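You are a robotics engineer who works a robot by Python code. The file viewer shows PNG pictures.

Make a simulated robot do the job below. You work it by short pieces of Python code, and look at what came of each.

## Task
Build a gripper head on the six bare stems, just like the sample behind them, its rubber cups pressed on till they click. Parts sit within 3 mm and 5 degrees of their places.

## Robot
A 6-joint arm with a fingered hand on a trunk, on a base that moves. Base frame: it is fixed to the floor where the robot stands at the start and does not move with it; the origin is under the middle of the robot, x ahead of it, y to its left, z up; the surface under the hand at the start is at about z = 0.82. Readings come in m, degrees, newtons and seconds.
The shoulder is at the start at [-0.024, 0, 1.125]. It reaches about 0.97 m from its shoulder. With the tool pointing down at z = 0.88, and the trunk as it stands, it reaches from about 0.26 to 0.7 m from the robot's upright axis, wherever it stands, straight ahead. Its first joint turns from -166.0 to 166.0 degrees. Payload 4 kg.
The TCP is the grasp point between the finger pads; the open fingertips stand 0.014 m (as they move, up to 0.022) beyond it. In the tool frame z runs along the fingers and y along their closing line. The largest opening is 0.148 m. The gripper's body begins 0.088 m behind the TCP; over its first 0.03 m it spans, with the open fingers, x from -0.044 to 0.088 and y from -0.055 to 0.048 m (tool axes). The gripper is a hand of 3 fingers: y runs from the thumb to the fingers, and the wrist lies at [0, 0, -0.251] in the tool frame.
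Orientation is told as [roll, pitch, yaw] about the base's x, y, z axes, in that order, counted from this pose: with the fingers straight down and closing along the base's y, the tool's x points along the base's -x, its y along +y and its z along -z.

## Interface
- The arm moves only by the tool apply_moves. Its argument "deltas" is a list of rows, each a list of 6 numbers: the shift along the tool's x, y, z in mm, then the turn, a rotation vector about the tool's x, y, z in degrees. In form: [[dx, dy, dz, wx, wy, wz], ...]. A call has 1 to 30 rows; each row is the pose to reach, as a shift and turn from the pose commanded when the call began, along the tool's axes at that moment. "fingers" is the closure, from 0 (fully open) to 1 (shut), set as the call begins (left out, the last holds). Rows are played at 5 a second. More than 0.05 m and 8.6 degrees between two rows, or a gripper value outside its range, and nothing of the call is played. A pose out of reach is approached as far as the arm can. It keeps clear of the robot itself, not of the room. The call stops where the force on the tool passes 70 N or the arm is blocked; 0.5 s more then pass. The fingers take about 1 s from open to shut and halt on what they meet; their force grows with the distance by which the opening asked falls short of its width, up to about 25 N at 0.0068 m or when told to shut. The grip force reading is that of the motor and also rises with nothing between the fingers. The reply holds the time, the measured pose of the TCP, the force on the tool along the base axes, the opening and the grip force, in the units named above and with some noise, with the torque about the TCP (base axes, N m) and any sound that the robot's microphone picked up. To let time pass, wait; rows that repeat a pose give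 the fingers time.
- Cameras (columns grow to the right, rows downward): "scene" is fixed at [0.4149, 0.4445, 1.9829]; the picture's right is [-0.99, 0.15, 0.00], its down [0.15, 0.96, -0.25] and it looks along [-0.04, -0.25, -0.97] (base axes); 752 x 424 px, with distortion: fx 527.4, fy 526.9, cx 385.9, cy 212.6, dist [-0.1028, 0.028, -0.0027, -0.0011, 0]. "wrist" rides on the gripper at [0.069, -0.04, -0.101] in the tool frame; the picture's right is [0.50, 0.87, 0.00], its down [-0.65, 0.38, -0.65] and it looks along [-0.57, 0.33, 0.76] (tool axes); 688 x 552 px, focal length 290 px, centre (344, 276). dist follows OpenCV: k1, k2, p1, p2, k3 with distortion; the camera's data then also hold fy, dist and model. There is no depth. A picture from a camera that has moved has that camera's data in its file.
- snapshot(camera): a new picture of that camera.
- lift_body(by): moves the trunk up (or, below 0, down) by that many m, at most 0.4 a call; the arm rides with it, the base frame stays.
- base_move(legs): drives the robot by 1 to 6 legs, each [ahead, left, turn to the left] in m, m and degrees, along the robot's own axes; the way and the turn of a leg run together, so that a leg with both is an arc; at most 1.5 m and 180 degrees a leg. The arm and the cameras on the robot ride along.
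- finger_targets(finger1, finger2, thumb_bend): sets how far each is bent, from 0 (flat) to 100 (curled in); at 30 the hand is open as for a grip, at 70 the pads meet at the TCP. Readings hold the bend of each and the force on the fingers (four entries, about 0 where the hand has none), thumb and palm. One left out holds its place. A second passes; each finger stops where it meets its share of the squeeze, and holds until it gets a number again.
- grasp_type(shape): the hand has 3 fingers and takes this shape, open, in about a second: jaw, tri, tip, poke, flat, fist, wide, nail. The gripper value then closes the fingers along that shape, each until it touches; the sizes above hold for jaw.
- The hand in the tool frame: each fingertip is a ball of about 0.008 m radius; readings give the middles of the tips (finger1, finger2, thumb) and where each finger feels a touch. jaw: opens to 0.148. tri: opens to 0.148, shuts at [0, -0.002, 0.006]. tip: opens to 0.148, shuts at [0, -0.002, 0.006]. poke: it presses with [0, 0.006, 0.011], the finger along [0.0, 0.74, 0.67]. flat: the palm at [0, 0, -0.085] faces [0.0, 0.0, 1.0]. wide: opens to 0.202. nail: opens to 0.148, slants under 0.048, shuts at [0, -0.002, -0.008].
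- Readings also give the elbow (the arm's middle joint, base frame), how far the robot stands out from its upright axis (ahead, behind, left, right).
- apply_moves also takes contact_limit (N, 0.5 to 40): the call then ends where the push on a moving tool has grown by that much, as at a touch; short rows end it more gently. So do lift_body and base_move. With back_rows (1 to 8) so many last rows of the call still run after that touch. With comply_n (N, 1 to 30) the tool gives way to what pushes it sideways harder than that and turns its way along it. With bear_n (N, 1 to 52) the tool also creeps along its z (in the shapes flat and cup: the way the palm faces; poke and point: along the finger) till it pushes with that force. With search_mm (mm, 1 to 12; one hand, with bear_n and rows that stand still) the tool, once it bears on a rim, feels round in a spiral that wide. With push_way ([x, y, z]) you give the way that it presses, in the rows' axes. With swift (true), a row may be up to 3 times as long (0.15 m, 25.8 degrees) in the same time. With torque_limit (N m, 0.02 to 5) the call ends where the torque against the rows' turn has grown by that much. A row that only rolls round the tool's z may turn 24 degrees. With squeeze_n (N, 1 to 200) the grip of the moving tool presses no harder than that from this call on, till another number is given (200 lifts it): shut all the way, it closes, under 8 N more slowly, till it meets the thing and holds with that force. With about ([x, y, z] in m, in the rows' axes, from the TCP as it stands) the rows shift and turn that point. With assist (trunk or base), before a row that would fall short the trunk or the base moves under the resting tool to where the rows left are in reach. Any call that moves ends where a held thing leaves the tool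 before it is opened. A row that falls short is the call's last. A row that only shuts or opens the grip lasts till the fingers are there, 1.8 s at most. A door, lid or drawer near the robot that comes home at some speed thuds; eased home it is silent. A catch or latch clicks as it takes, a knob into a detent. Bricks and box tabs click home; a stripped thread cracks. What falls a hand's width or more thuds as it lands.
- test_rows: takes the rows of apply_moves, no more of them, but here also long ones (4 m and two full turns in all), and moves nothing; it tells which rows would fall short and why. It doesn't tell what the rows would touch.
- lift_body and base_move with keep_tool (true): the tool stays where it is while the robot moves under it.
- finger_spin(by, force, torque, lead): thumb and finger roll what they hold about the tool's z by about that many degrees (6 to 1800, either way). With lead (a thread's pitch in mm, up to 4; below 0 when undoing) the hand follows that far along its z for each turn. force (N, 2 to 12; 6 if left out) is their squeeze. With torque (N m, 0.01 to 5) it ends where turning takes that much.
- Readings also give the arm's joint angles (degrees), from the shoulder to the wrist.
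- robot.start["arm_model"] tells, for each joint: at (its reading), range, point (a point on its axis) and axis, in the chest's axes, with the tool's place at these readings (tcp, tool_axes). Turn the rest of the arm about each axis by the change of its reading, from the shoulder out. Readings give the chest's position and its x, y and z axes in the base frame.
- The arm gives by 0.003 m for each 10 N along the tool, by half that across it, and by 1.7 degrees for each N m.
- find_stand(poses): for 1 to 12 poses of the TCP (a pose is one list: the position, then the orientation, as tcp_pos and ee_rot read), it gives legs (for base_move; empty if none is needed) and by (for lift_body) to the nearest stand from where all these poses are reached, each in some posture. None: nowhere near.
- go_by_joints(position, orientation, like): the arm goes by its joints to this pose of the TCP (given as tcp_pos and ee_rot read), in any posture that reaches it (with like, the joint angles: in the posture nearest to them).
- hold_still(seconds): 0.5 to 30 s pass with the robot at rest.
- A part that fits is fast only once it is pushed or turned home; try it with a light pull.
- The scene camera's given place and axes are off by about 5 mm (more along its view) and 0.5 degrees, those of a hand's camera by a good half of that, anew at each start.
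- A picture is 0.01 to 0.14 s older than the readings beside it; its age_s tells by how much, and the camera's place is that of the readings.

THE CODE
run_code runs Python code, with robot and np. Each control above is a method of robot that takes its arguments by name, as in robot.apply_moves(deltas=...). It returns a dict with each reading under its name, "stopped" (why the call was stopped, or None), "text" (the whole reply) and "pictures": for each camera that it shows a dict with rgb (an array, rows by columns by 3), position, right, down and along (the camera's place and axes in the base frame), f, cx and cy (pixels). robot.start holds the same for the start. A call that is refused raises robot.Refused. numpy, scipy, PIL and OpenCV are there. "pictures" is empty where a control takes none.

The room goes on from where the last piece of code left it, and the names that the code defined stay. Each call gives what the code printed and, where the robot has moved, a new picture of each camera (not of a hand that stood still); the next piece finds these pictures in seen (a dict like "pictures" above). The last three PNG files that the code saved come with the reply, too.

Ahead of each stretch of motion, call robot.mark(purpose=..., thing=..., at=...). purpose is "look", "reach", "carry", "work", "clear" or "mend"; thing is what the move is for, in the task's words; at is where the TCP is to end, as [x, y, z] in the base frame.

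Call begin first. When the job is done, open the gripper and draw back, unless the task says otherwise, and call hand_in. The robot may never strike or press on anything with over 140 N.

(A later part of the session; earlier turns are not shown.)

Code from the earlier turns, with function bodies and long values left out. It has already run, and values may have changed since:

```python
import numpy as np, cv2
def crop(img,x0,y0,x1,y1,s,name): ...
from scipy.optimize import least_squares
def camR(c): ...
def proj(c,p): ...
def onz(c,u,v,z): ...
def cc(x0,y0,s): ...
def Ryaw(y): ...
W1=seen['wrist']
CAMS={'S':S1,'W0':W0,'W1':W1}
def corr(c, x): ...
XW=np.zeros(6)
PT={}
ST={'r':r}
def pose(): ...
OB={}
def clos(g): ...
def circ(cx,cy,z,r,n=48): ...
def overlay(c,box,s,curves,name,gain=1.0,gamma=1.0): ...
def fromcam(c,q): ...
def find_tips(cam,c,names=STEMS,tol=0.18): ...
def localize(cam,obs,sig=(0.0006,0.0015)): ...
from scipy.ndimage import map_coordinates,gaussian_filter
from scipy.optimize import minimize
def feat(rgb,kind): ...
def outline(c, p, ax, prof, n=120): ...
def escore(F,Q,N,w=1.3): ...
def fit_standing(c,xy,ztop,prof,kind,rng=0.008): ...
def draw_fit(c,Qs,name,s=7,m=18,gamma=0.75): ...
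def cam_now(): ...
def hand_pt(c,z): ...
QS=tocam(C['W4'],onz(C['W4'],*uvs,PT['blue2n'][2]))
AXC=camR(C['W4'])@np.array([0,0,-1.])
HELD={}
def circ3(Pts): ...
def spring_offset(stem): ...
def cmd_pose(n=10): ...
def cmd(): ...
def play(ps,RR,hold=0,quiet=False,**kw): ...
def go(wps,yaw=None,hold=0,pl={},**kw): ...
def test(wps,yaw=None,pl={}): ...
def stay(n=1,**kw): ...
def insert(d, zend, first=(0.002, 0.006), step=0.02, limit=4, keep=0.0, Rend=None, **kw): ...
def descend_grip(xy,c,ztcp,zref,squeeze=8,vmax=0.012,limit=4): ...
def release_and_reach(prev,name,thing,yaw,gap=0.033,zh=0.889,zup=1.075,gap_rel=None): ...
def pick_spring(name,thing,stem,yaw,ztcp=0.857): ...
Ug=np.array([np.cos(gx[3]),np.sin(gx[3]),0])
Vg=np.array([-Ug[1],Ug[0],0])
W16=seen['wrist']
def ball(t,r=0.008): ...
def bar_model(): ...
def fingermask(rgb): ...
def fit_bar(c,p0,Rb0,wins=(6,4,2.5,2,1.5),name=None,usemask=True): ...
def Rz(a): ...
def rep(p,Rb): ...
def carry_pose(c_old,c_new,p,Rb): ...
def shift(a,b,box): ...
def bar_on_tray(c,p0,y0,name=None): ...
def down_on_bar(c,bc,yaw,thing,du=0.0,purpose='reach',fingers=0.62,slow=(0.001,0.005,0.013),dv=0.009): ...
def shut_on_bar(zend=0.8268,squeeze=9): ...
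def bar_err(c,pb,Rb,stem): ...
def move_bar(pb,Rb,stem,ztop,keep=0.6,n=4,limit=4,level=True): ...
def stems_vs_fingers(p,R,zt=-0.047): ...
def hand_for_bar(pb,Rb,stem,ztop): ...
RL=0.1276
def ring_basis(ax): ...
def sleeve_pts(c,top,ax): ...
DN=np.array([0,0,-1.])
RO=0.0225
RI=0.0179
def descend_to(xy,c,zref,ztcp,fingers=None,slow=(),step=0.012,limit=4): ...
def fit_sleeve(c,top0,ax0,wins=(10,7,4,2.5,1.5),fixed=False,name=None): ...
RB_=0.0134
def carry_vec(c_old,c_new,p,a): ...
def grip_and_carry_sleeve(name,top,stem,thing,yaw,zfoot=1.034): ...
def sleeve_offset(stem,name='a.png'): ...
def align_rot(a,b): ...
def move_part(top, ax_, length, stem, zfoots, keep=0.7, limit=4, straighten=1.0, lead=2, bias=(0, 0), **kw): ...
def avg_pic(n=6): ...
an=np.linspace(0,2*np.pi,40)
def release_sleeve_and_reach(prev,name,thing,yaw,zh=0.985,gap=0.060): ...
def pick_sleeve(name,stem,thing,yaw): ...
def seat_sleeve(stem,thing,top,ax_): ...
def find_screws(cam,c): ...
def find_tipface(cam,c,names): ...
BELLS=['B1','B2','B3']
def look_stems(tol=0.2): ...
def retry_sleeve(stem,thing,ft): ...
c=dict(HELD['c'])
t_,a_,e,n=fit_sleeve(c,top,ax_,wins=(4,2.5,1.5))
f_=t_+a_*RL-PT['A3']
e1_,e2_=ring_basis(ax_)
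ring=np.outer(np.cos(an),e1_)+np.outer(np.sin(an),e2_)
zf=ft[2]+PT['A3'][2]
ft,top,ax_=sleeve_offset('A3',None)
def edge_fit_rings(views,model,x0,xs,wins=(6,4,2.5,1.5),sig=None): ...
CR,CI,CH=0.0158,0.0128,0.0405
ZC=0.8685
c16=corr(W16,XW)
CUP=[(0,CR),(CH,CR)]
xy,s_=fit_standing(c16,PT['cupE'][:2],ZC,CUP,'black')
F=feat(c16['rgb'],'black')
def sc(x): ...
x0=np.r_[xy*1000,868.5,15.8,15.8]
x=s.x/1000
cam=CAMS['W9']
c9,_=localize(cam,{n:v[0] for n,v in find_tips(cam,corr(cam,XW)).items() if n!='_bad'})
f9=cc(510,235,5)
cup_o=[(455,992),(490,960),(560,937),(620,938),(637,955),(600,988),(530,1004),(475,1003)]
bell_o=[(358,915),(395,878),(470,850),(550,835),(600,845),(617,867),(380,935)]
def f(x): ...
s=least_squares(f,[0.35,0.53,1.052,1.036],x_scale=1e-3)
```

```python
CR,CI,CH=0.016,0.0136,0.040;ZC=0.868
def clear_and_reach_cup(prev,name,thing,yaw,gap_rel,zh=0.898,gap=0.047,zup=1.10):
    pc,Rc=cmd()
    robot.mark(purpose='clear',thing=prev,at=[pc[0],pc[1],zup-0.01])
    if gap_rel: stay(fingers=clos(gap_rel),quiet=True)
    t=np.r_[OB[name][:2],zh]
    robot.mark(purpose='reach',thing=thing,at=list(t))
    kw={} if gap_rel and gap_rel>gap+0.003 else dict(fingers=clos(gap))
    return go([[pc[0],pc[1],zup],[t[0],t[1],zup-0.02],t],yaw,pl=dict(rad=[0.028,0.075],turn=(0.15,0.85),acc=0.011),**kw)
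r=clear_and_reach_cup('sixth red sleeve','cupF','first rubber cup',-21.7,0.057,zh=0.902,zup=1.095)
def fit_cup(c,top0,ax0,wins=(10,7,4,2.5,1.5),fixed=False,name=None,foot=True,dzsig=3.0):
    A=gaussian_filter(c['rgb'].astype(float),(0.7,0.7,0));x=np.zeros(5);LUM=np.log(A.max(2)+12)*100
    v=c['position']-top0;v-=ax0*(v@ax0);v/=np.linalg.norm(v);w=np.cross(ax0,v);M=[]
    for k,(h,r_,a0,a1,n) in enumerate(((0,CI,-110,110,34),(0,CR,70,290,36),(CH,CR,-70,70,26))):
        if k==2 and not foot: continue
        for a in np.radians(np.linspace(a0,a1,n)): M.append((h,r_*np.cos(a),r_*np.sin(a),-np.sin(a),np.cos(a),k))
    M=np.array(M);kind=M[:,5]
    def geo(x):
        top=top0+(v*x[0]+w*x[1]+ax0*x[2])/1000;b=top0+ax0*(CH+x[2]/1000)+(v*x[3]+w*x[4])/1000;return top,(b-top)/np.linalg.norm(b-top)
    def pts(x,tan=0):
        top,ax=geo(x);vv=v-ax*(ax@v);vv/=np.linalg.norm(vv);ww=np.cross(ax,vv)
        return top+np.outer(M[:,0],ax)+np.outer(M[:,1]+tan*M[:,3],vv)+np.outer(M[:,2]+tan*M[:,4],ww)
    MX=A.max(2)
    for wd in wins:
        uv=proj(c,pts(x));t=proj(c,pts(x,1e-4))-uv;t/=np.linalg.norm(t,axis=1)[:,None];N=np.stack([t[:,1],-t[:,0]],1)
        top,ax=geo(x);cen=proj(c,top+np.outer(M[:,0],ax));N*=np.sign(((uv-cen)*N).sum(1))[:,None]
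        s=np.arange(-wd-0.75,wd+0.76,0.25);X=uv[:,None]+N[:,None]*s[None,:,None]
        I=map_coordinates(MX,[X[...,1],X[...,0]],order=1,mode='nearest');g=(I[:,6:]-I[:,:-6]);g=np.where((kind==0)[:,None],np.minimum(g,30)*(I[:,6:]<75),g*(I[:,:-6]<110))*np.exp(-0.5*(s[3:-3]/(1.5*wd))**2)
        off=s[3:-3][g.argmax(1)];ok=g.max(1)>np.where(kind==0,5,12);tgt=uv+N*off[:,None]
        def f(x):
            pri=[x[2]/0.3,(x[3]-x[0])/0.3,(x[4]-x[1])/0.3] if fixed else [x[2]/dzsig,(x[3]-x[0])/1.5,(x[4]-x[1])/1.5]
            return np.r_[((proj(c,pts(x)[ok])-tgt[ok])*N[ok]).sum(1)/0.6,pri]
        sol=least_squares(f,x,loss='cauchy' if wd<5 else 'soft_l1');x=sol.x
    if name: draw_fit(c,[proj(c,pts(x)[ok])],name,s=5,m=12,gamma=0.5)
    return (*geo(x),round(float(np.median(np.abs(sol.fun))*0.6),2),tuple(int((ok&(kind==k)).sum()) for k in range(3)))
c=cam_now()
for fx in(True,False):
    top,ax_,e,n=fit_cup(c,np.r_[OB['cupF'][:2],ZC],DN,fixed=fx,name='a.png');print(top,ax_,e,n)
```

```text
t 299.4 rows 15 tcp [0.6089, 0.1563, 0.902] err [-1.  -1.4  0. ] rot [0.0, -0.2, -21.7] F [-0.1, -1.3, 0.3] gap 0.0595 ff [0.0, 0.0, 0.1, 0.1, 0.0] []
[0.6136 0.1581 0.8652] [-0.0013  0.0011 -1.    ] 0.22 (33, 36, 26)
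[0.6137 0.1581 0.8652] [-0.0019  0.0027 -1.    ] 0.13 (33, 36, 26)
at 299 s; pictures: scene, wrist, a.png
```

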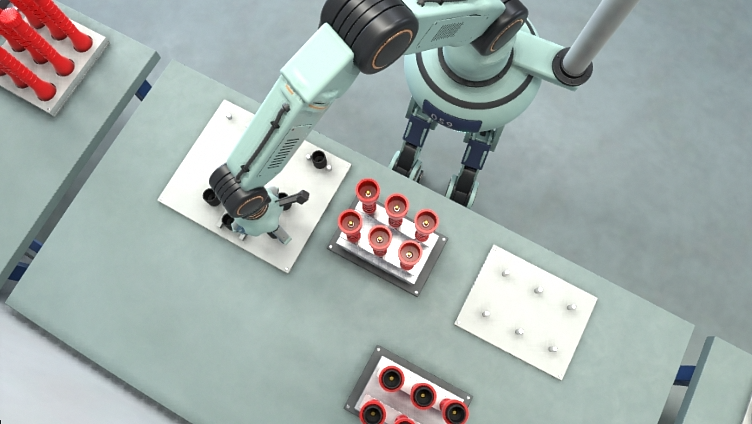

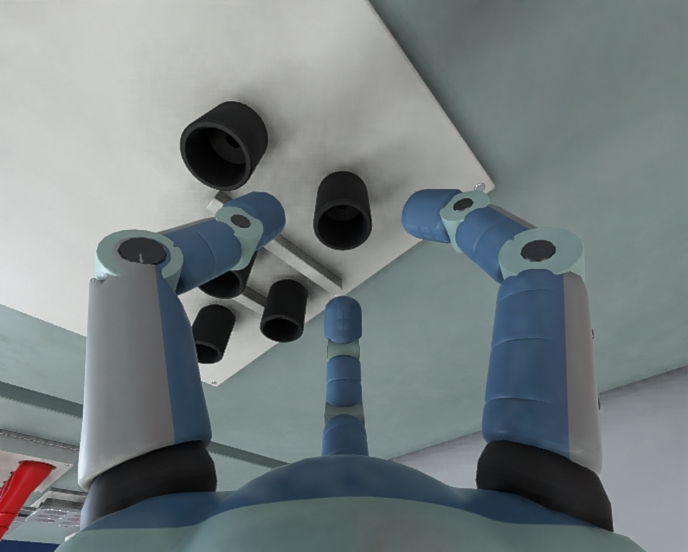

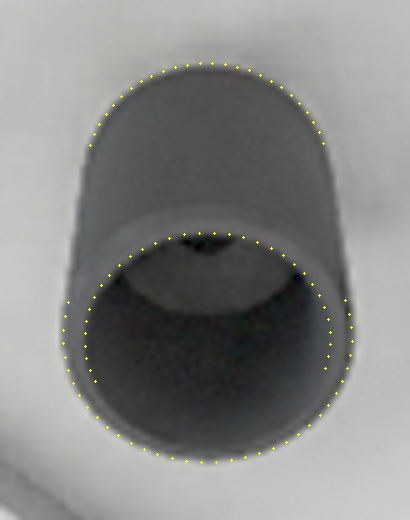

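```python
CR,CI,CH=0.0157,0.0133,0.0394;ZC=0.8676
top,ax_,e,n=fit_cup(c,np.r_[top[:2],ZC],DN);print(top,ax_,e,n)
robot.mark(purpose='reach',thing='first rubber cup',at=[top[0],top[1],0.868])
r=descend_to(top[:2],c,top[2],top[2]+0.0005,fingers=clos(0.047))
c=cam_now();top,ax_,e,n=fit_cup(c,top,DN);print(top,ax_,e,n,'off axis',np.round((top-hand_pt(c,top[2]))*1000,1),'top in tool z',np.round((fromcam(c,QS)[2]-0.003-top[2])*1000,1));print(r['fingertips'])
```

```text
[0.612  0.1578 0.8679] [ 0.0009  0.0018 -1.    ] 0.22 (33, 36, 26)
t 301.3 rows 4 tcp [0.6124, 0.1551, 0.8689] err [-0.6 -0.7  0.5] rot [0.0, -0.2, -21.7] F [0.5, -0.3, -0.3] gap 0.0491 ff [0.0, 0.0, 0.1, 0.1, 0.0] []
[0.6121 0.1576 0.8683] [-0.001   0.0018 -1.    ] 0.25 (29, 36, 26) off axis [0.8 2.1 0. ] top in tool z 0.2
[[0.0277, 0.0166, 0.0062], [-0.0277, 0.0165, 0.0064], [0.0006, -0.0328, 0.006]]
at 301 s; pictures: scene, wrist
```

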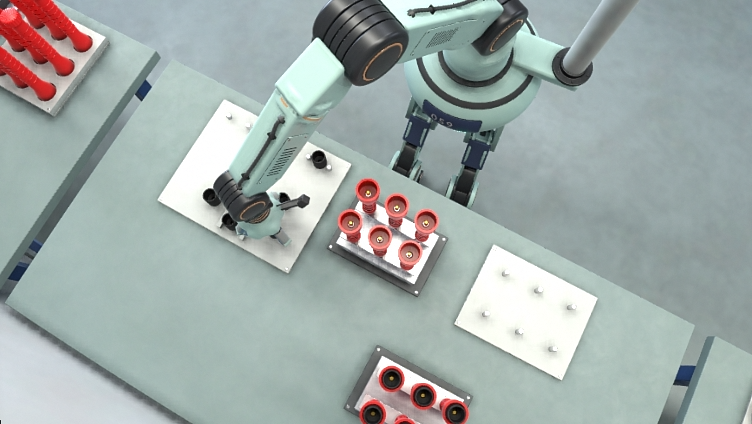

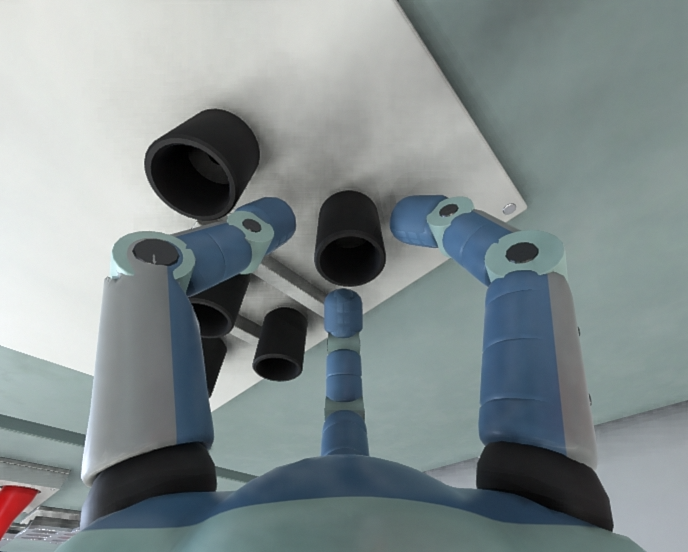

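```python
def grip_and_carry_cup(name,top,stem,thing,yaw,zfoot=1.044,squeeze=20,zup=1.115):
    r=stay(2,fingers=1.0,squeeze_n=squeeze);print(r['fingertips'],r['grip_force'])
    if min(r['finger forces'][0],r['finger forces'][1],r['finger forces'][4])<2: print('weak grip');return False
    c=cam_now();top,ax_,e,n=fit_cup(c,top,DN,wins=(7,4,2.5,1.5));print('gripped',top,ax_,e,n)
    pm,Rm=pose();pc,Rc=cmd();HELD.update(c=c,top=top,ax=ax_);del OB[name]
    Rr=Ryaw(yaw)@Rm.T;foot=Rr@(top+ax_*CH-pm);t=np.r_[PT[stem][:2],zfoot]-foot
    wp=[[pc[0],pc[1],zup],[t[0],t[1],zup],t];pl=dict(rad=[0.07,0.025],turn=(0.2,0.85),acc=0.009,vmax=0.044)
    if not test(wp,yaw,pl): return False
    robot.mark(purpose='carry',thing=thing,at=list(t))
    r=go(wp,yaw,pl=pl);return not r['stopped']
def cup_offset(stem,name='a.png',foot=True):
    c=look_stems();top,ax_,e,n=fit_cup(c,*carry_vec(HELD['c'],c,HELD['top'],HELD['ax']),wins=(6,4,2.5,1.5),foot=foot,dzsig=1.5)
    HELD.update(c=c,top=top,ax=ax_);ft=top+ax_*CH-PT[stem]
    print('fit',e,n,'foot-stem U,V,z',np.round([ft@Ug*1000,ft@Vg*1000,ft[2]*1000],1),'lean U,V',np.round(np.degrees([-ax_@Ug,-ax_@Vg]),2),'top z',round(top[2],4))
    if name:
        e1,e2=ring_basis(ax_);an=np.linspace(0,2*np.pi,40);ring=np.outer(np.cos(an),e1)+np.outer(np.sin(an),e2)
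        overlay(c,(284,150,404,305),4,[(top+ring*CI,'yellow'),(top+ring*CR,'yellow'),(top+ax_*CH+ring*CR,'yellow'),(circ(*PT[stem][:2],1.036,RI),'cyan'),(circ(*PT[stem][:2],1.036,RO),'cyan')],name,gamma=0.6)
    return ft,top,ax_
if grip_and_carry_cup('cupF',top,'A3','first rubber cup',-21.7): ft,top,ax_=cup_offset('A3')
```

```text
t 302.7 rows 2 tcp [0.6125, 0.155, 0.8688] err [-0.5 -0.8  0.4] rot [0.0, -0.2, -21.7] F [-0.4, 0.4, -0.4] gap 0.0273 ff [12.9, 11.0, 0.0, 0.1, 12.0] ['mean force: [-0.14, 0.21, -0.08]']
[[0.0193, 0.0108, 0.0059], [-0.0174, 0.0105, 0.0046], [-0.0014, -0.0188, 0.0052]] 13.8
gripped [0.6131 0.1556 0.8697] [-0.0158  0.0376 -0.9992] 0.24 (32, 36, 26)
17 every row is in reach
t 306.4 rows 17 tcp [0.2947, 0.2256, 1.0821] err [-1.7 -1.1 -0.3] rot [0.0, -0.3, -21.7] F [-0.1, -0.1, 0.1] gap 0.0268 ff [20.0, 15.8, 0.0, 0.0, 17.0] []
marks {'sA1': [0.2, -0.1], 'sA3': [-0.1, 0.2], 'sB3': [0.1, -0.3]} cam corr [ 0.1 -0.3  0.3]
fit 0.28 (28, 31, 25) foot-stem U,V,z [-7.  -5.6 31.7] lean U,V [3.66 3.39] top z 1.0914
at 306 s; pictures: scene, wrist, a.png
```

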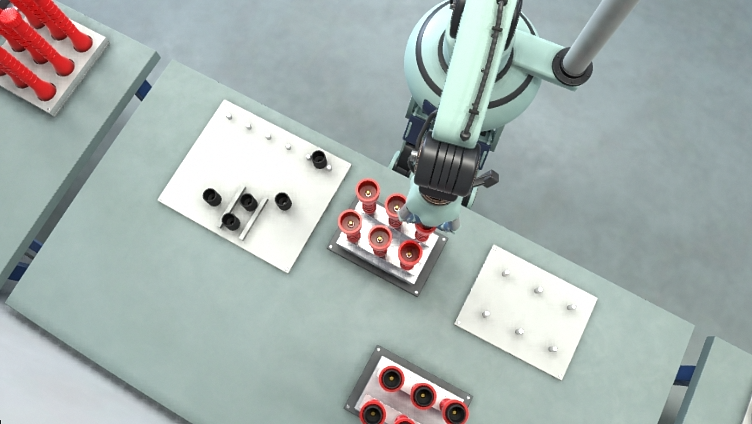

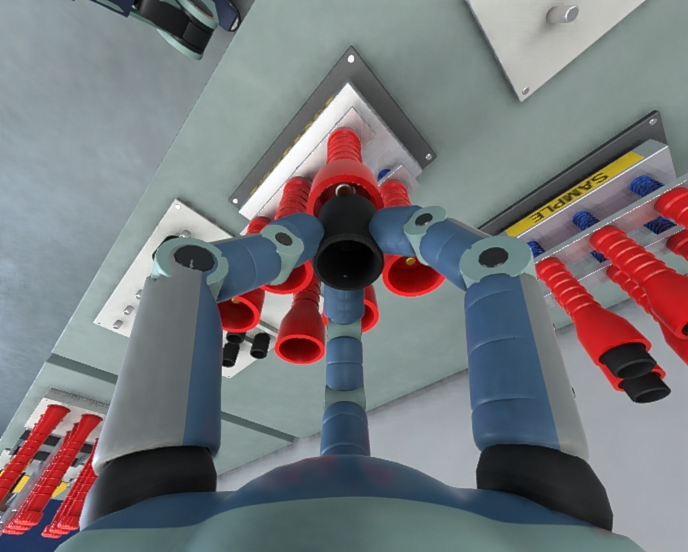

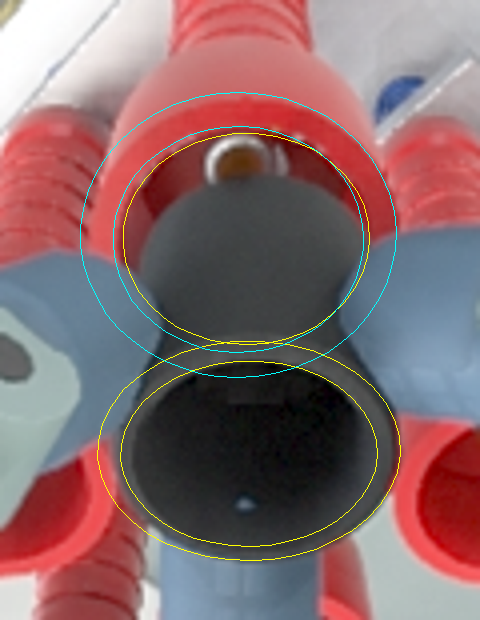

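```python
def fit_cup(c,top0,ax0,wins=(10,7,4,2.5,1.5),fixed=False,name=None,foot=True,dzsig=3.0):
    A=gaussian_filter(c['rgb'].astype(float),(0.7,0.7,0));x=np.zeros(5)
    v=c['position']-top0;v-=ax0*(v@ax0);v/=np.linalg.norm(v);w=np.cross(ax0,v);M=[]
    for k,(h,r_,a0,a1,n) in enumerate(((0,CI,-110,110,34),(0,CR,70,290,36),(CH,CR,-70,70,26))):
        if k==2 and not foot: continue
        for a in np.radians(np.linspace(a0,a1,n)): M.append((h,r_*np.cos(a),r_*np.sin(a),-np.sin(a),np.cos(a),k))
    M=np.array(M);kind=M[:,5]
    def geo(x):
        top=top0+(v*x[0]+w*x[1]+ax0*x[2])/1000;b=top0+ax0*(CH+x[2]/1000)+(v*x[3]+w*x[4])/1000;return top,(b-top)/np.linalg.norm(b-top)
    def pts(x,tan=0):
        top,ax=geo(x);vv=v-ax*(ax@v);vv/=np.linalg.norm(vv);ww=np.cross(ax,vv)
        return top+np.outer(M[:,0],ax)+np.outer(M[:,1]+tan*M[:,3],vv)+np.outer(M[:,2]+tan*M[:,4],ww)
    MX=A.max(2);FE=MX+1.0*(MX-A.min(2))
    for wd in wins:
        uv=proj(c,pts(x));t=proj(c,pts(x,1e-4))-uv;t/=np.linalg.norm(t,axis=1)[:,None];N=np.stack([t[:,1],-t[:,0]],1)
        top,ax=geo(x);cen=proj(c,top+np.outer(M[:,0],ax));N*=np.sign(((uv-cen)*N).sum(1))[:,None]
        s=np.arange(-wd-2.75,wd+0.76,0.25);X=uv[:,None]+N[:,None]*s[None,:,None]
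        I=map_coordinates(FE,[X[...,1],X[...,0]],order=1,mode='nearest');ins=I[:,:-14];g=(I[:,14:]-I[:,8:-6]);ss=s[11:-3]
        g=np.where((kind==0)[:,None],np.minimum(g,30)*(I[:,14:]<80),g*(ins<68))*np.exp(-0.5*(ss/(1.5*wd))**2)
        off=ss[g.argmax(1)];ok=g.max(1)>np.where(kind==0,5,12);tgt=uv+N*off[:,None]
        def f(x):
            pri=[x[2]/0.3,(x[3]-x[0])/0.3,(x[4]-x[1])/0.3] if fixed else [x[2]/dzsig,(x[3]-x[0])/1.5,(x[4]-x[1])/1.5]
            return np.r_[((proj(c,pts(x)[ok])-tgt[ok])*N[ok]).sum(1)/0.6,pri]
        sol=least_squares(f,x,loss='cauchy' if wd<5 else 'soft_l1');x=sol.x
    if name: draw_fit(c,[proj(c,pts(x)[ok])],name,s=5,m=12,gamma=0.5)
    return (*geo(x),round(float(np.median(np.abs(sol.fun))*0.6),2),tuple(int((ok&(kind==k)).sum()) for k in range(3)))
c=HELD['c'];a0=camR(c).T@AXC;HELD.update(top=fromcam(c,QS)+a0*0.002,ax=a0)
ft,top,ax_=cup_offset('A3')
print('top below QS',np.round((top-fromcam(HELD['c'],QS))@a0*1000,1),ST['r']['fingertips'],ST['r'].get('touch'))
```

```text
marks {'sA1': [0.2, -0.1], 'sA3': [-0.1, 0.2], 'sB3': [0.1, -0.3]} cam corr [ 0.1 -0.3  0.3]
fit 0.25 (30, 36, 26) foot-stem U,V,z [-1.9  1.6 25.2] lean U,V [ 0.95 -1.26] top z 1.085
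top below QS 1.1 [[0.0189, 0.0104, 0.0052], [-0.0174, 0.0105, 0.0046], [0.0001, -0.0182, 0.0047]] [[0.0149, 0.0082, 0.005], [-0.0119, 0.0098, 0.0054], [0.0012, -0.0125, 0.0052]]
at 306 s; pictures: a.png
```

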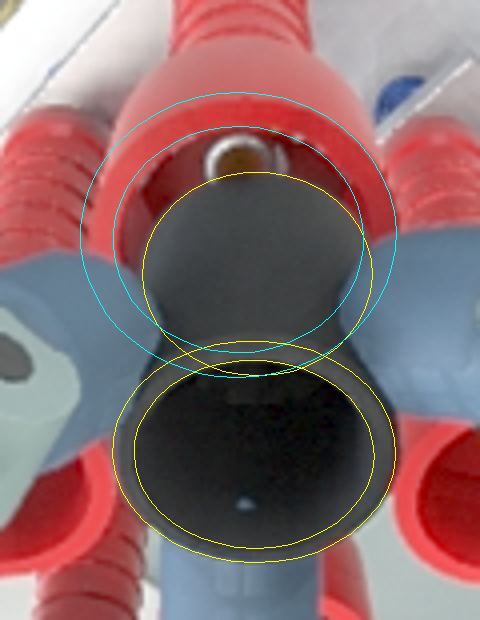

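```python
import inspect
print(ST['r']['text'])
ft,top,ax_=cup_offset('A3')
print(ft,top,ax_)
```

```text
time_s: 306.4
tcp_pos: [0.2947, 0.2256, 1.0821]
ee_rot: [0.0, -0.3, -21.7]
ft_force: [-0.1, -0.1, 0.1]
wrist_torque: [-0.03, 0.03, 0.0]
finger_gap: 0.0268
grip_force: 19.9
shape: jaw
bend: [63.0, 64.0, 63.0]
finger forces: [20.0, 15.8, 0.0, 0.0, 17.0, 0.1]
fingertips: [[0.0189, 0.0104, 0.0052], [-0.0174, 0.0105, 0.0046], [0.0001, -0.0182, 0.0047]]
touch: [[0.0149, 0.0082, 0.005], [-0.0119, 0.0098, 0.0054], [0.0012, -0.0125, 0.0052]]
joint angles: [-7.0, 0.0, 0.0, 115.9, -1.3, 56.7, -2.1]
elbow: [0.1708, -0.0556, 1.492]
joints allow a turn about the tool's z of: [170.0, -170.0]
trunk travel left (down, up): [-0.275, 0.042]
robot x, y, heading: [0.1382, -0.1102, 58.8]
stands out: [0.419, 0.278, 0.337, 0.26]
chest position: [0.1113, -0.1573, 1.1292]
chest axes: [[0.5157, 0.8465, -0.1323], [-0.854, 0.5202, 0.0], [0.0688, 0.113, 0.9912]]
marks {'sA1': [0.2, -0.1], 'sA3': [-0.1, 0.2], 'sB3': [0.1, -0.3]} cam corr [ 0.2 -0.3  0.3]
fit 0.25 (30, 36, 26) foot-stem U,V,z [-1.9  1.6 25.2] lean U,V [ 0.94 -1.33] top z 1.085
[-0.0006  0.0025  0.0252] [0.2957 0.2301 1.085 ] [ 0.0008  0.0284 -0.9996]
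at 306 s; pictures: a.png
```

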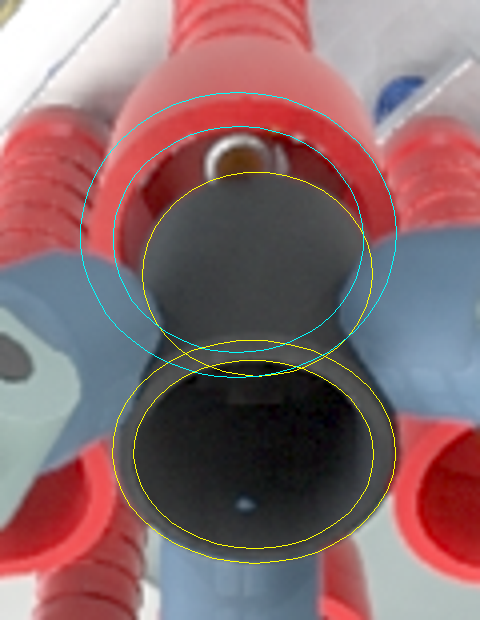

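```python
r=move_part(top,ax_,CH,'A3',[1.0425,1.038,1.031,1.024],keep=0.7,limit=4)
ft,top,ax_=cup_offset('A3',foot=False)
```

```text
t 307.8 rows 4 tcp [0.2948, 0.2245, 1.0607] err [-1.7 -0.4 -0.1] rot [-1.6, -0.6, -21.7] F [1.0, 0.2, 0.5] gap 0.0276 ff [20.7, 16.2, 0.0, 0.0, 16.6] []
marks {'sA1': [-0.1, -0.3], 'sA3': [-0.3, 0.1], 'sB3': [-0.0, -0.3], 'B3': [0.2, 0.5]} cam corr [-0.2  0.1 -0.8]
fit 0.2 (32, 36, 0) foot-stem U,V,z [-0.9 -3.   4.4] lean U,V [0.33 2.36] top z 1.0642
at 308 s; pictures: scene, wrist, a.png
```

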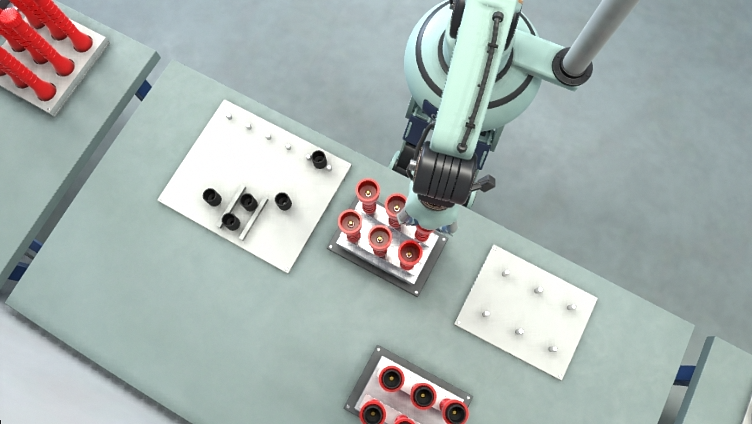

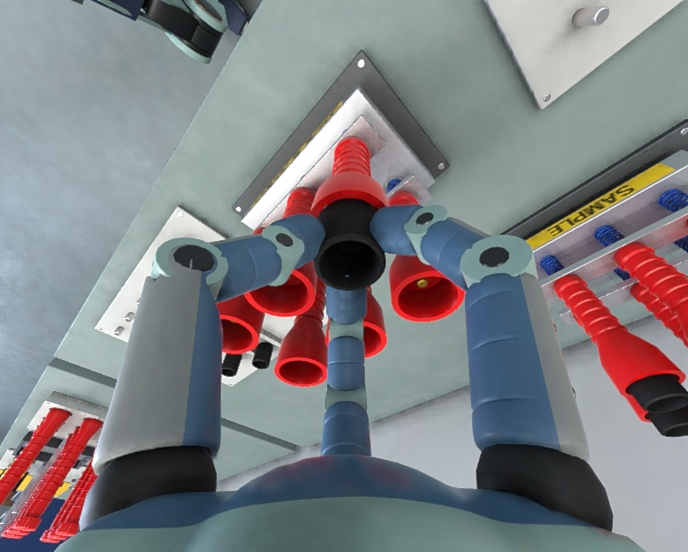

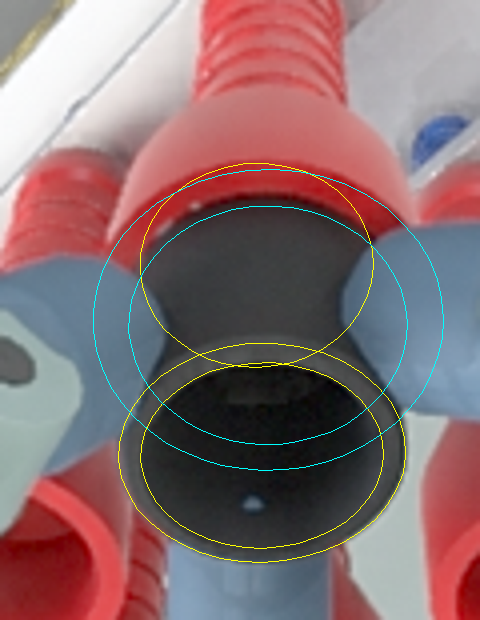

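```python
print(top-PT['A3'])
pc,Rc=cmd()
robot.mark(purpose='work',thing='first rubber cup',at=[pc[0],pc[1],pc[2]-0.0125])
r=move_part(top,DN,CH,'A3',[1.0225,1.020,1.018,1.016],keep=0.7,limit=10,straighten=0,lead=1)
print(r['text'])
```

```text
[-0.0013 -0.0008  0.0437]
t 309.3 rows 4 tcp [0.297, 0.2258, 1.0572] err [-0.3  0.3  5.2] rot [-1.6, -0.5, -21.7] F [0.6, 0.5, 1.3] gap 0.0271 ff [21.1, 16.3, 0.1, 0.0, 16.5] ["stopped in row 4: the force on the tool changed by as much as was asked; the commanded pose now lies on the row's line, as far along as the tool got"]
time_s: 309.3
tcp_pos: [0.297, 0.2258, 1.0572]
ee_rot: [-1.6, -0.5, -21.7]
ft_force: [0.6, 0.5, 1.3]
wrist_torque: [0.0, -0.02, -0.02]
finger_gap: 0.0271
grip_force: 19.8
shape: jaw
bend: [63.0, 64.0, 63.0]
finger forces: [21.1, 16.3, 0.1, 0.0, 16.5, 0.0]
fingertips: [[0.0189, 0.0113, 0.0047], [-0.0171, 0.0104, 0.0059], [-0.0002, -0.0177, 0.0046]]
touch: [[0.0156, 0.0083, 0.0049], [-0.0122, 0.009, 0.0052], [0.0012, -0.0132, 0.0047]]
joint angles: [-6.9, 2.8, 0.0, 117.0, -1.9, 54.3, -1.7]
elbow: [0.1775, -0.0393, 1.4882]
joints allow a turn about the tool's z of: [170.0, -170.0]
trunk travel left (down, up): [-0.275, 0.042]
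robot x, y, heading: [0.1382, -0.1101, 58.7]
stands out: [0.425, 0.278, 0.337, 0.26]
chest position: [0.1114, -0.1573, 1.1291]
chest axes: [[0.5157, 0.8465, -0.1323], [-0.854, 0.5203, 0.0], [0.0689, 0.113, 0.9912]]
stopped in row 4: the force on the tool changed by as much as was asked; the commanded pose now lies on the row's line, as far along as the tool got
at 309 s; pictures: scene, wrist
```

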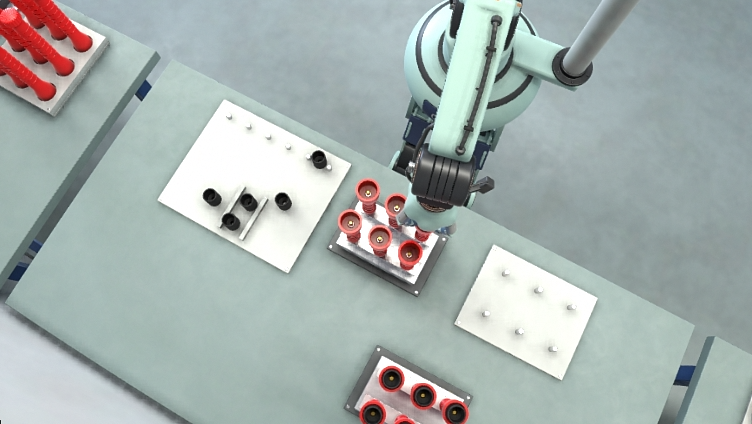

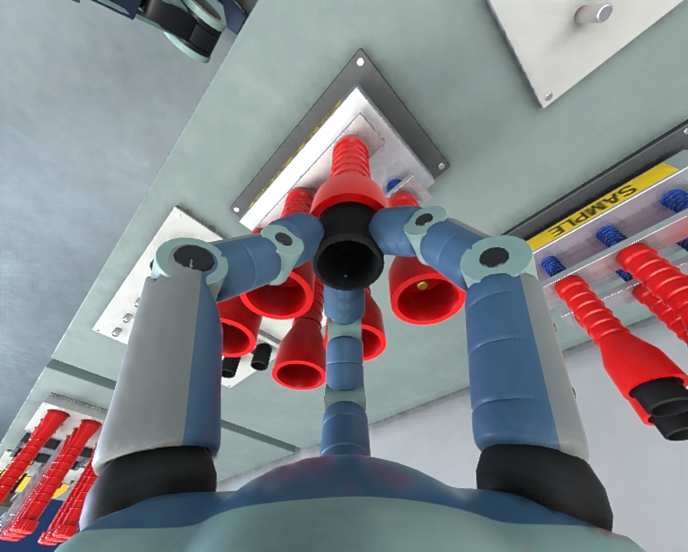

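```python
ft,top,ax_=cup_offset('A3',foot=False)
print((top-PT['A3'])*1000, (top-PT['A3'])@Ug*1000,(top-PT['A3'])@Vg*1000)
print(pose()[0],cmd()[0])
c=HELD['c']
overlay(c,(284,130,424,305),5,[(circ(*PT['A3'][:2],1.036,RO),'cyan'),(circ(*PT['A3'][:2],top[2],CR),'yellow')],'b.png',gamma=0.5)
```

```text
marks {'sA1': [0.0, -0.2], 'sA3': [-0.3, 0.2], 'sB3': [0.0, -0.4], 'B3': [0.2, 0.0]} cam corr [ 0.4 -0.3  0.2]
fit 0.03 (28, 36, 0) foot-stem U,V,z [-0.8 -1.   0.2] lean U,V [1.55 1.22] top z 1.06
[ 0.0994 -0.2949 39.5434] 0.2560133770348417 -0.17697250457988412
[0.297  0.2258 1.0572] [0.2969 0.2254 1.0574]
at 309 s; pictures: scene, wrist, a.png, b.png
```

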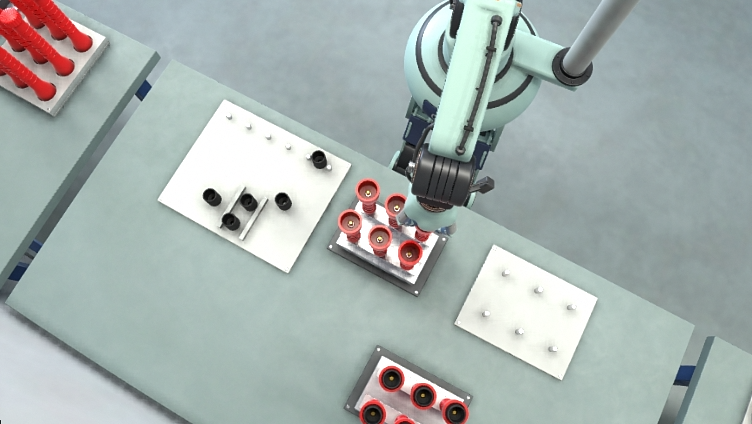

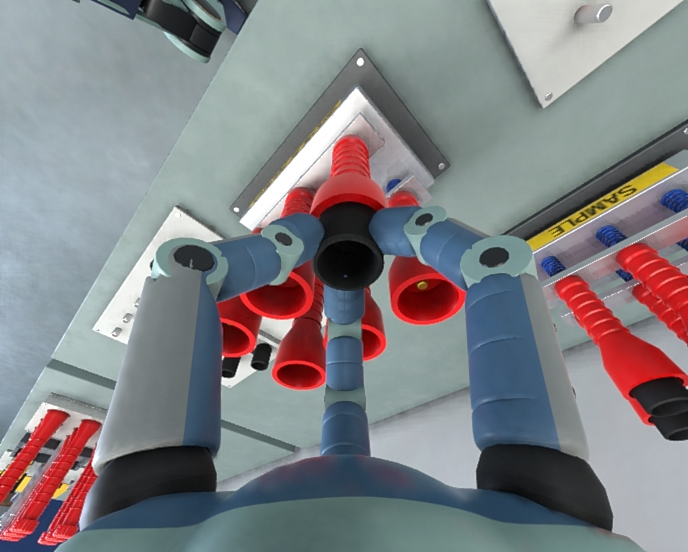

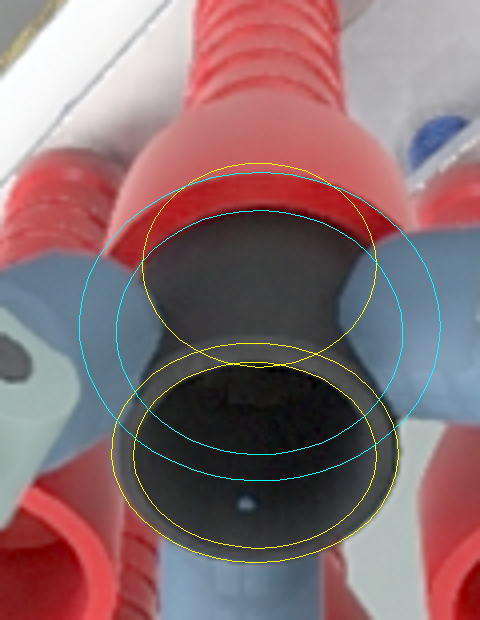

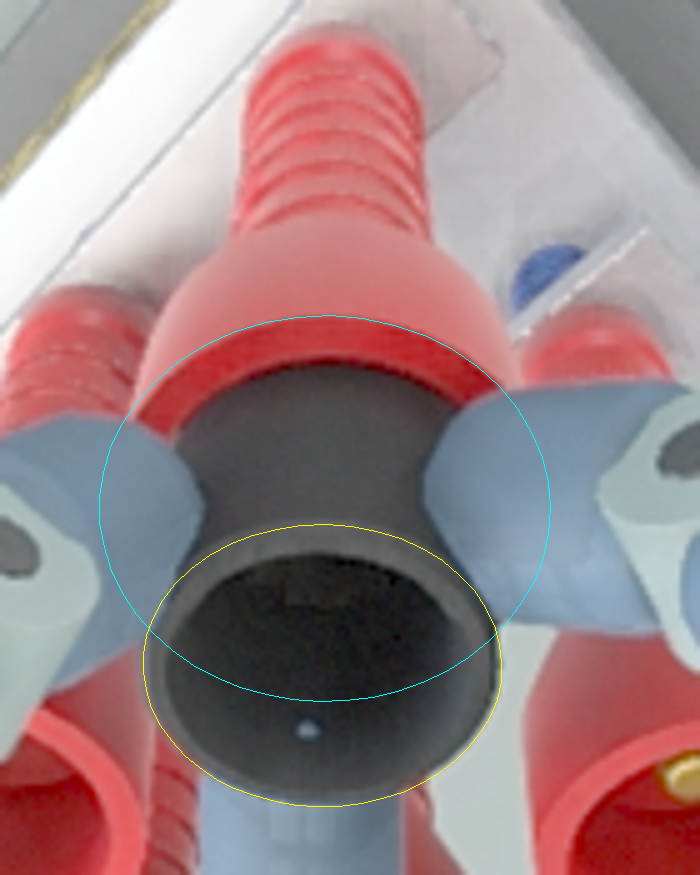

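```python
r=robot.apply_moves(deltas=[[0,0,0,0,0,0]]*3,bear_n=25,search_mm=3);ST['r']=r;ST['cmd']=None
print(r['text'])
ft,top,ax_=cup_offset('A3',foot=False)
```

```text
time_s: 327.2
tcp_pos: [0.2948, 0.223, 1.0481]
ee_rot: [-1.1, -0.6, -21.6]
ft_force: [2.0, 4.9, -0.1]
mean force: [0.15, 0.99, 4.74]
wrist_torque: [0.07, -0.05, 0.0]
finger_gap: 0.027
grip_force: 20.1
shape: jaw
bend: [63.0, 64.0, 64.0]
finger forces: [21.9, 17.8, 0.1, 0.0, 11.5, 0.0]
fingertips: [[0.019, 0.0122, 0.005], [-0.0176, 0.0123, 0.005], [0.0004, -0.0172, 0.0054]]
touch: [[0.0146, 0.011, 0.0045], [-0.0123, 0.0108, 0.0055], [0.0013, -0.0115, 0.0039]]
joint angles: [-6.8, 2.8, 0.0, 118.7, -1.9, 52.2, -1.7]
elbow: [0.1781, -0.0373, 1.486]
joints allow a turn about the tool's z of: [170.0, -170.0]
the tool went since the first touch: [-0.0007, -0.0022, -0.0001]
trunk travel left (down, up): [-0.275, 0.042]
robot x, y, heading: [0.1382, -0.1101, 58.7]
stands out: [0.421, 0.277, 0.337, 0.26]
chest position: [0.1123, -0.1557, 1.1285]
chest axes: [[0.5157, 0.8464, -0.1329], [-0.854, 0.5203, 0.0], [0.0691, 0.1135, 0.9911]]
marks {'sA1': [0.1, -0.1], 'sA3': [-0.3, 0.3], 'sB3': [0.0, -0.3]} cam corr [-0.3  0.6  0.5]
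fit 0.21 (32, 36, 0) foot-stem U,V,z [-0.6 -0.5 -8.2] lean U,V [ 2.48 -1.26] top z 1.0516
at 327 s; pictures: scene, wrist, a.png
```

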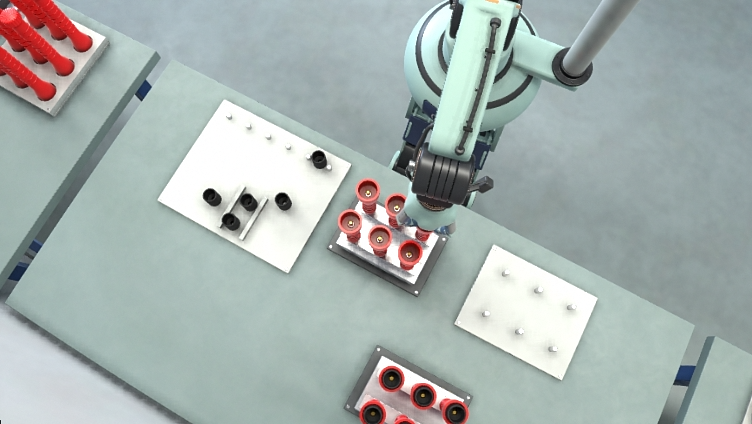

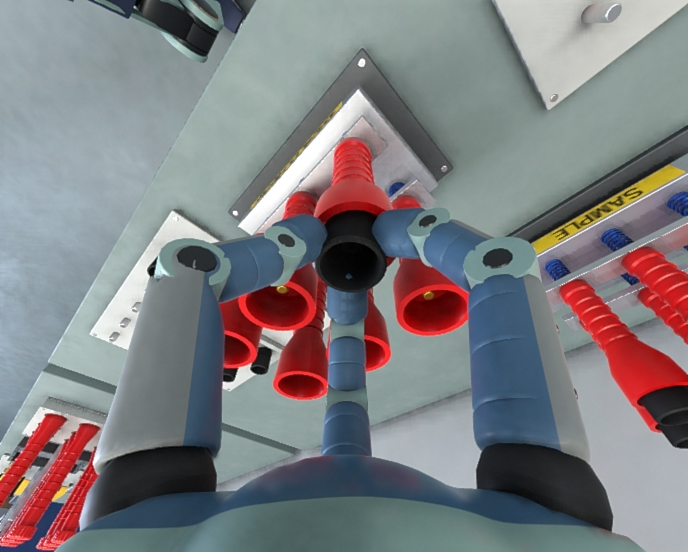

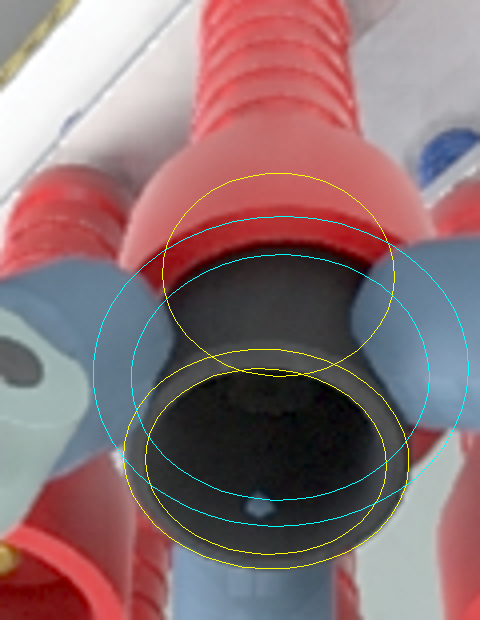

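```python
pc,Rc=cmd();print(pc)
t=np.array([0.2961,0.2250,pc[2]])
r=play([t]*5,[Rc]*5,bear_n=22)
print(r['text'])
ft,top,ax_=cup_offset('A3',foot=False)
```

```text
[0.2947 0.2211 1.0482]
t 328.4 rows 5 tcp [0.2978, 0.2261, 1.0476] err [ 1.7  1.1 -0.6] rot [-1.1, -0.6, -21.7] F [3.1, 1.0, 20.1] gap 0.029 ff [37.5, 30.9, 0.0, 0.0, 19.6] ['mean force: [3.27, 0.43, 19.38]', 'heard: snap']
time_s: 328.4
tcp_pos: [0.2978, 0.2261, 1.0476]
ee_rot: [-1.1, -0.6, -21.7]
ft_force: [3.1, 1.0, 20.1]
mean force: [3.27, 0.43, 19.38]
wrist_torque: [0.19, 0.02, 0.01]
finger_gap: 0.029
grip_force: 20.0
shape: jaw
bend: [64.0, 65.0, 63.0]
finger forces: [37.5, 30.9, 0.0, 0.0, 19.6, 0.0]
fingertips: [[0.0188, 0.0114, 0.0039], [-0.017, 0.0093, 0.0041], [0.0, -0.0178, 0.0058]]
touch: [[0.0159, 0.0084, 0.0067], [-0.0116, 0.0094, 0.0072], [0.0002, -0.0143, 0.0055]]
joint angles: [-6.8, 3.4, 0.0, 118.3, -1.8, 51.8, -1.8]
elbow: [0.1789, -0.0322, 1.4875]
joints allow a turn about the tool's z of: [170.0, -170.0]
trunk travel left (down, up): [-0.275, 0.042]
robot x, y, heading: [0.1382, -0.1101, 58.8]
stands out: [0.423, 0.278, 0.337, 0.26]
chest position: [0.1135, -0.1571, 1.129]
chest axes: [[0.5157, 0.8466, -0.1315], [-0.854, 0.5202, 0.0003], [0.0687, 0.1122, 0.9913]]
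heard: snap
marks {'sA1': [0.3, -0.2], 'sA3': [-0.2, 0.3], 'sB3': [-0.0, -0.3]} cam corr [-0.3  0.   0.8]
fit 0.12 (27, 36, 0) foot-stem U,V,z [-0.5 -0.4 -9.4] lean U,V [ 2.21 -0.44] top z 1.0504
at 328 s; pictures: scene, wrist, a.png
```

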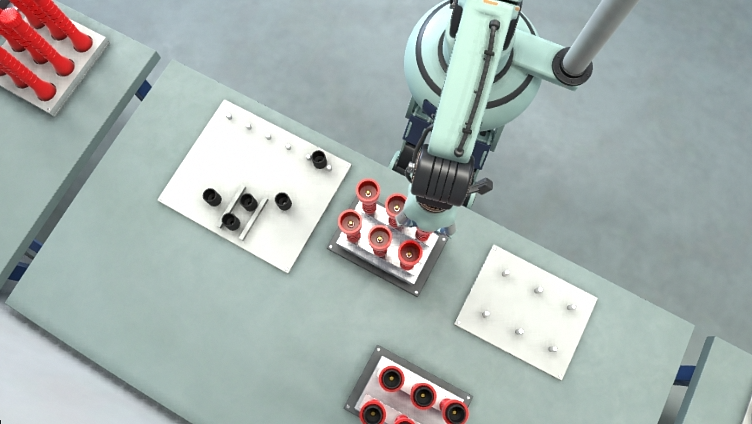

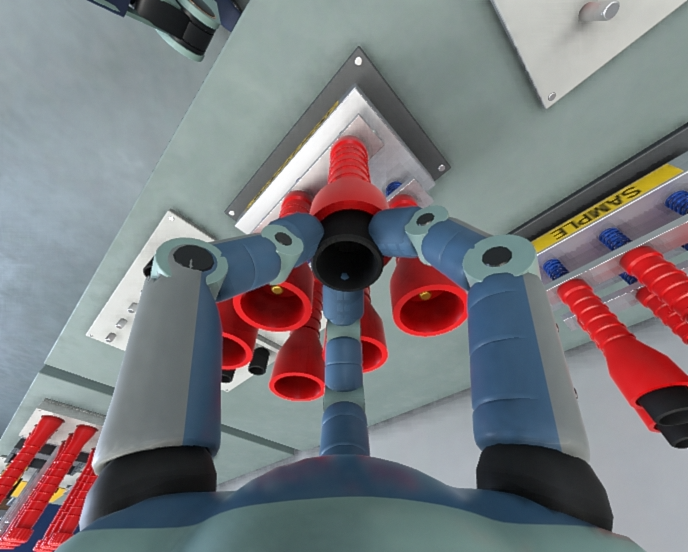

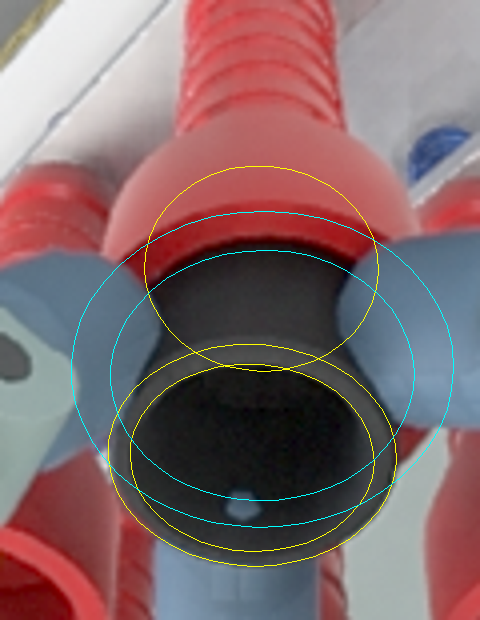

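```python
pc,Rc=cmd();print(pc)
t=np.array([pc[0]-0.0007,pc[1]-0.0002,1.0502])
r=play([t]*3,[Rc]*3)
ft,top,ax_=cup_offset('A3',foot=False)
```

```text
[0.2961 0.2245 1.0389]
t 329.1 rows 3 tcp [0.2973, 0.2253, 1.049] err [ 1.9  1.  -1.2] rot [-1.5, -0.6, -21.7] F [1.1, 2.4, -0.8] gap 0.0283 ff [18.4, 16.4, 0.0, 0.1, 16.2] ['mean force: [1.27, 1.33, -0.79]', 'heard: pop']
marks {'sA1': [0.2, -0.1], 'sA3': [-0.4, 0.1], 'sB3': [-0.0, -0.6], 'B3': [0.1, 0.1]} cam corr [-0.   0.2  0. ]
fit 0.21 (28, 36, 0) foot-stem U,V,z [-0.4 -0.6 -6.8] lean U,V [ 0.85 -1.2 ] top z 1.053
at 329 s; pictures: scene, wrist, a.png
```

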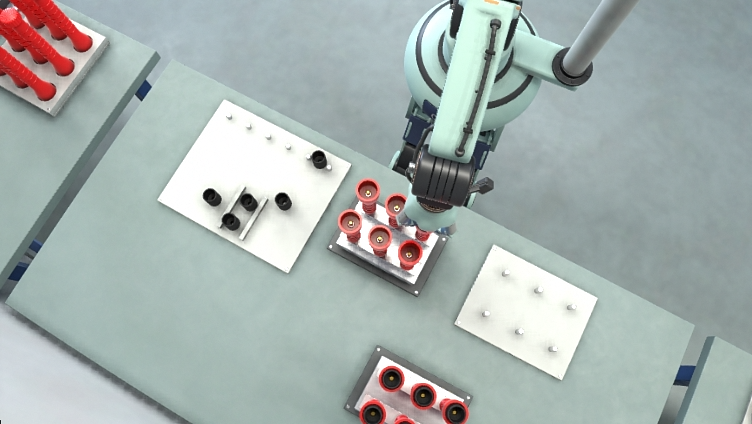

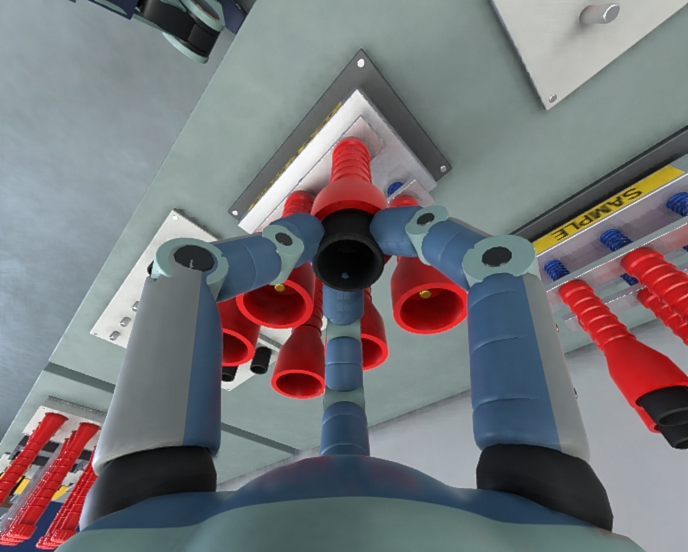

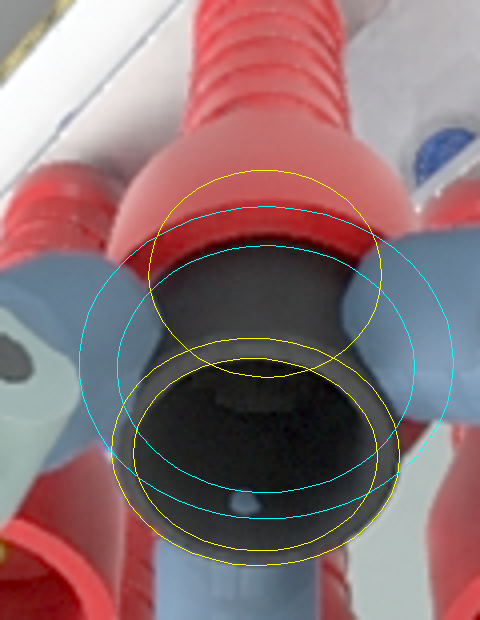

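```python
pc,Rc=cmd()
t=np.array([pc[0],pc[1],1.0535])
robot.mark(purpose='mend',thing='first rubber cup',at=list(t))
r=play([pc,t],[Rc]*2,fingers=clos(0.038))
print(r['fingertips'])
HELD['ax']=DN
c=look_stems();top,ax_,e,n=fit_cup(c,np.r_[PT['A3'][:2],1.0516],DN,wins=(6,4,2.5,1.5),foot=False,fixed=True);print(top,ax_,e,n,(top-PT['A3'])*1000)
overlay(c,(284,130,424,305),5,[(circ(*PT['A3'][:2],1.036,RO),'cyan'),(circ(*top,CR),'yellow')],'b.png',gamma=0.5)
```

```text
t 330.6 rows 2 tcp [0.295, 0.2242, 1.0527] err [-0.4 -0.1 -0.8] rot [-1.6, -0.4, -21.8] F [-1.1, -0.6, -0.4] gap 0.0389 ff [0.0, 0.1, 0.1, 0.0, 0.0] []
[[0.0231, 0.0133, 0.0052], [-0.0228, 0.0133, 0.0047], [0.0001, -0.0268, 0.0062]]
marks {'sA1': [0.2, -0.3], 'sA3': [-0.4, 0.3], 'sB3': [-0.1, -0.5], 'B3': [0.1, 0.2]} cam corr [-0.4  0.  -0.1]
[0.2964 0.2287 1.0516] [-0.0302 -0.0047 -0.9995] 0.24 (27, 35, 0) [ 0.0603 -0.127  31.1306]
at 331 s; pictures: scene, wrist, b.png
```

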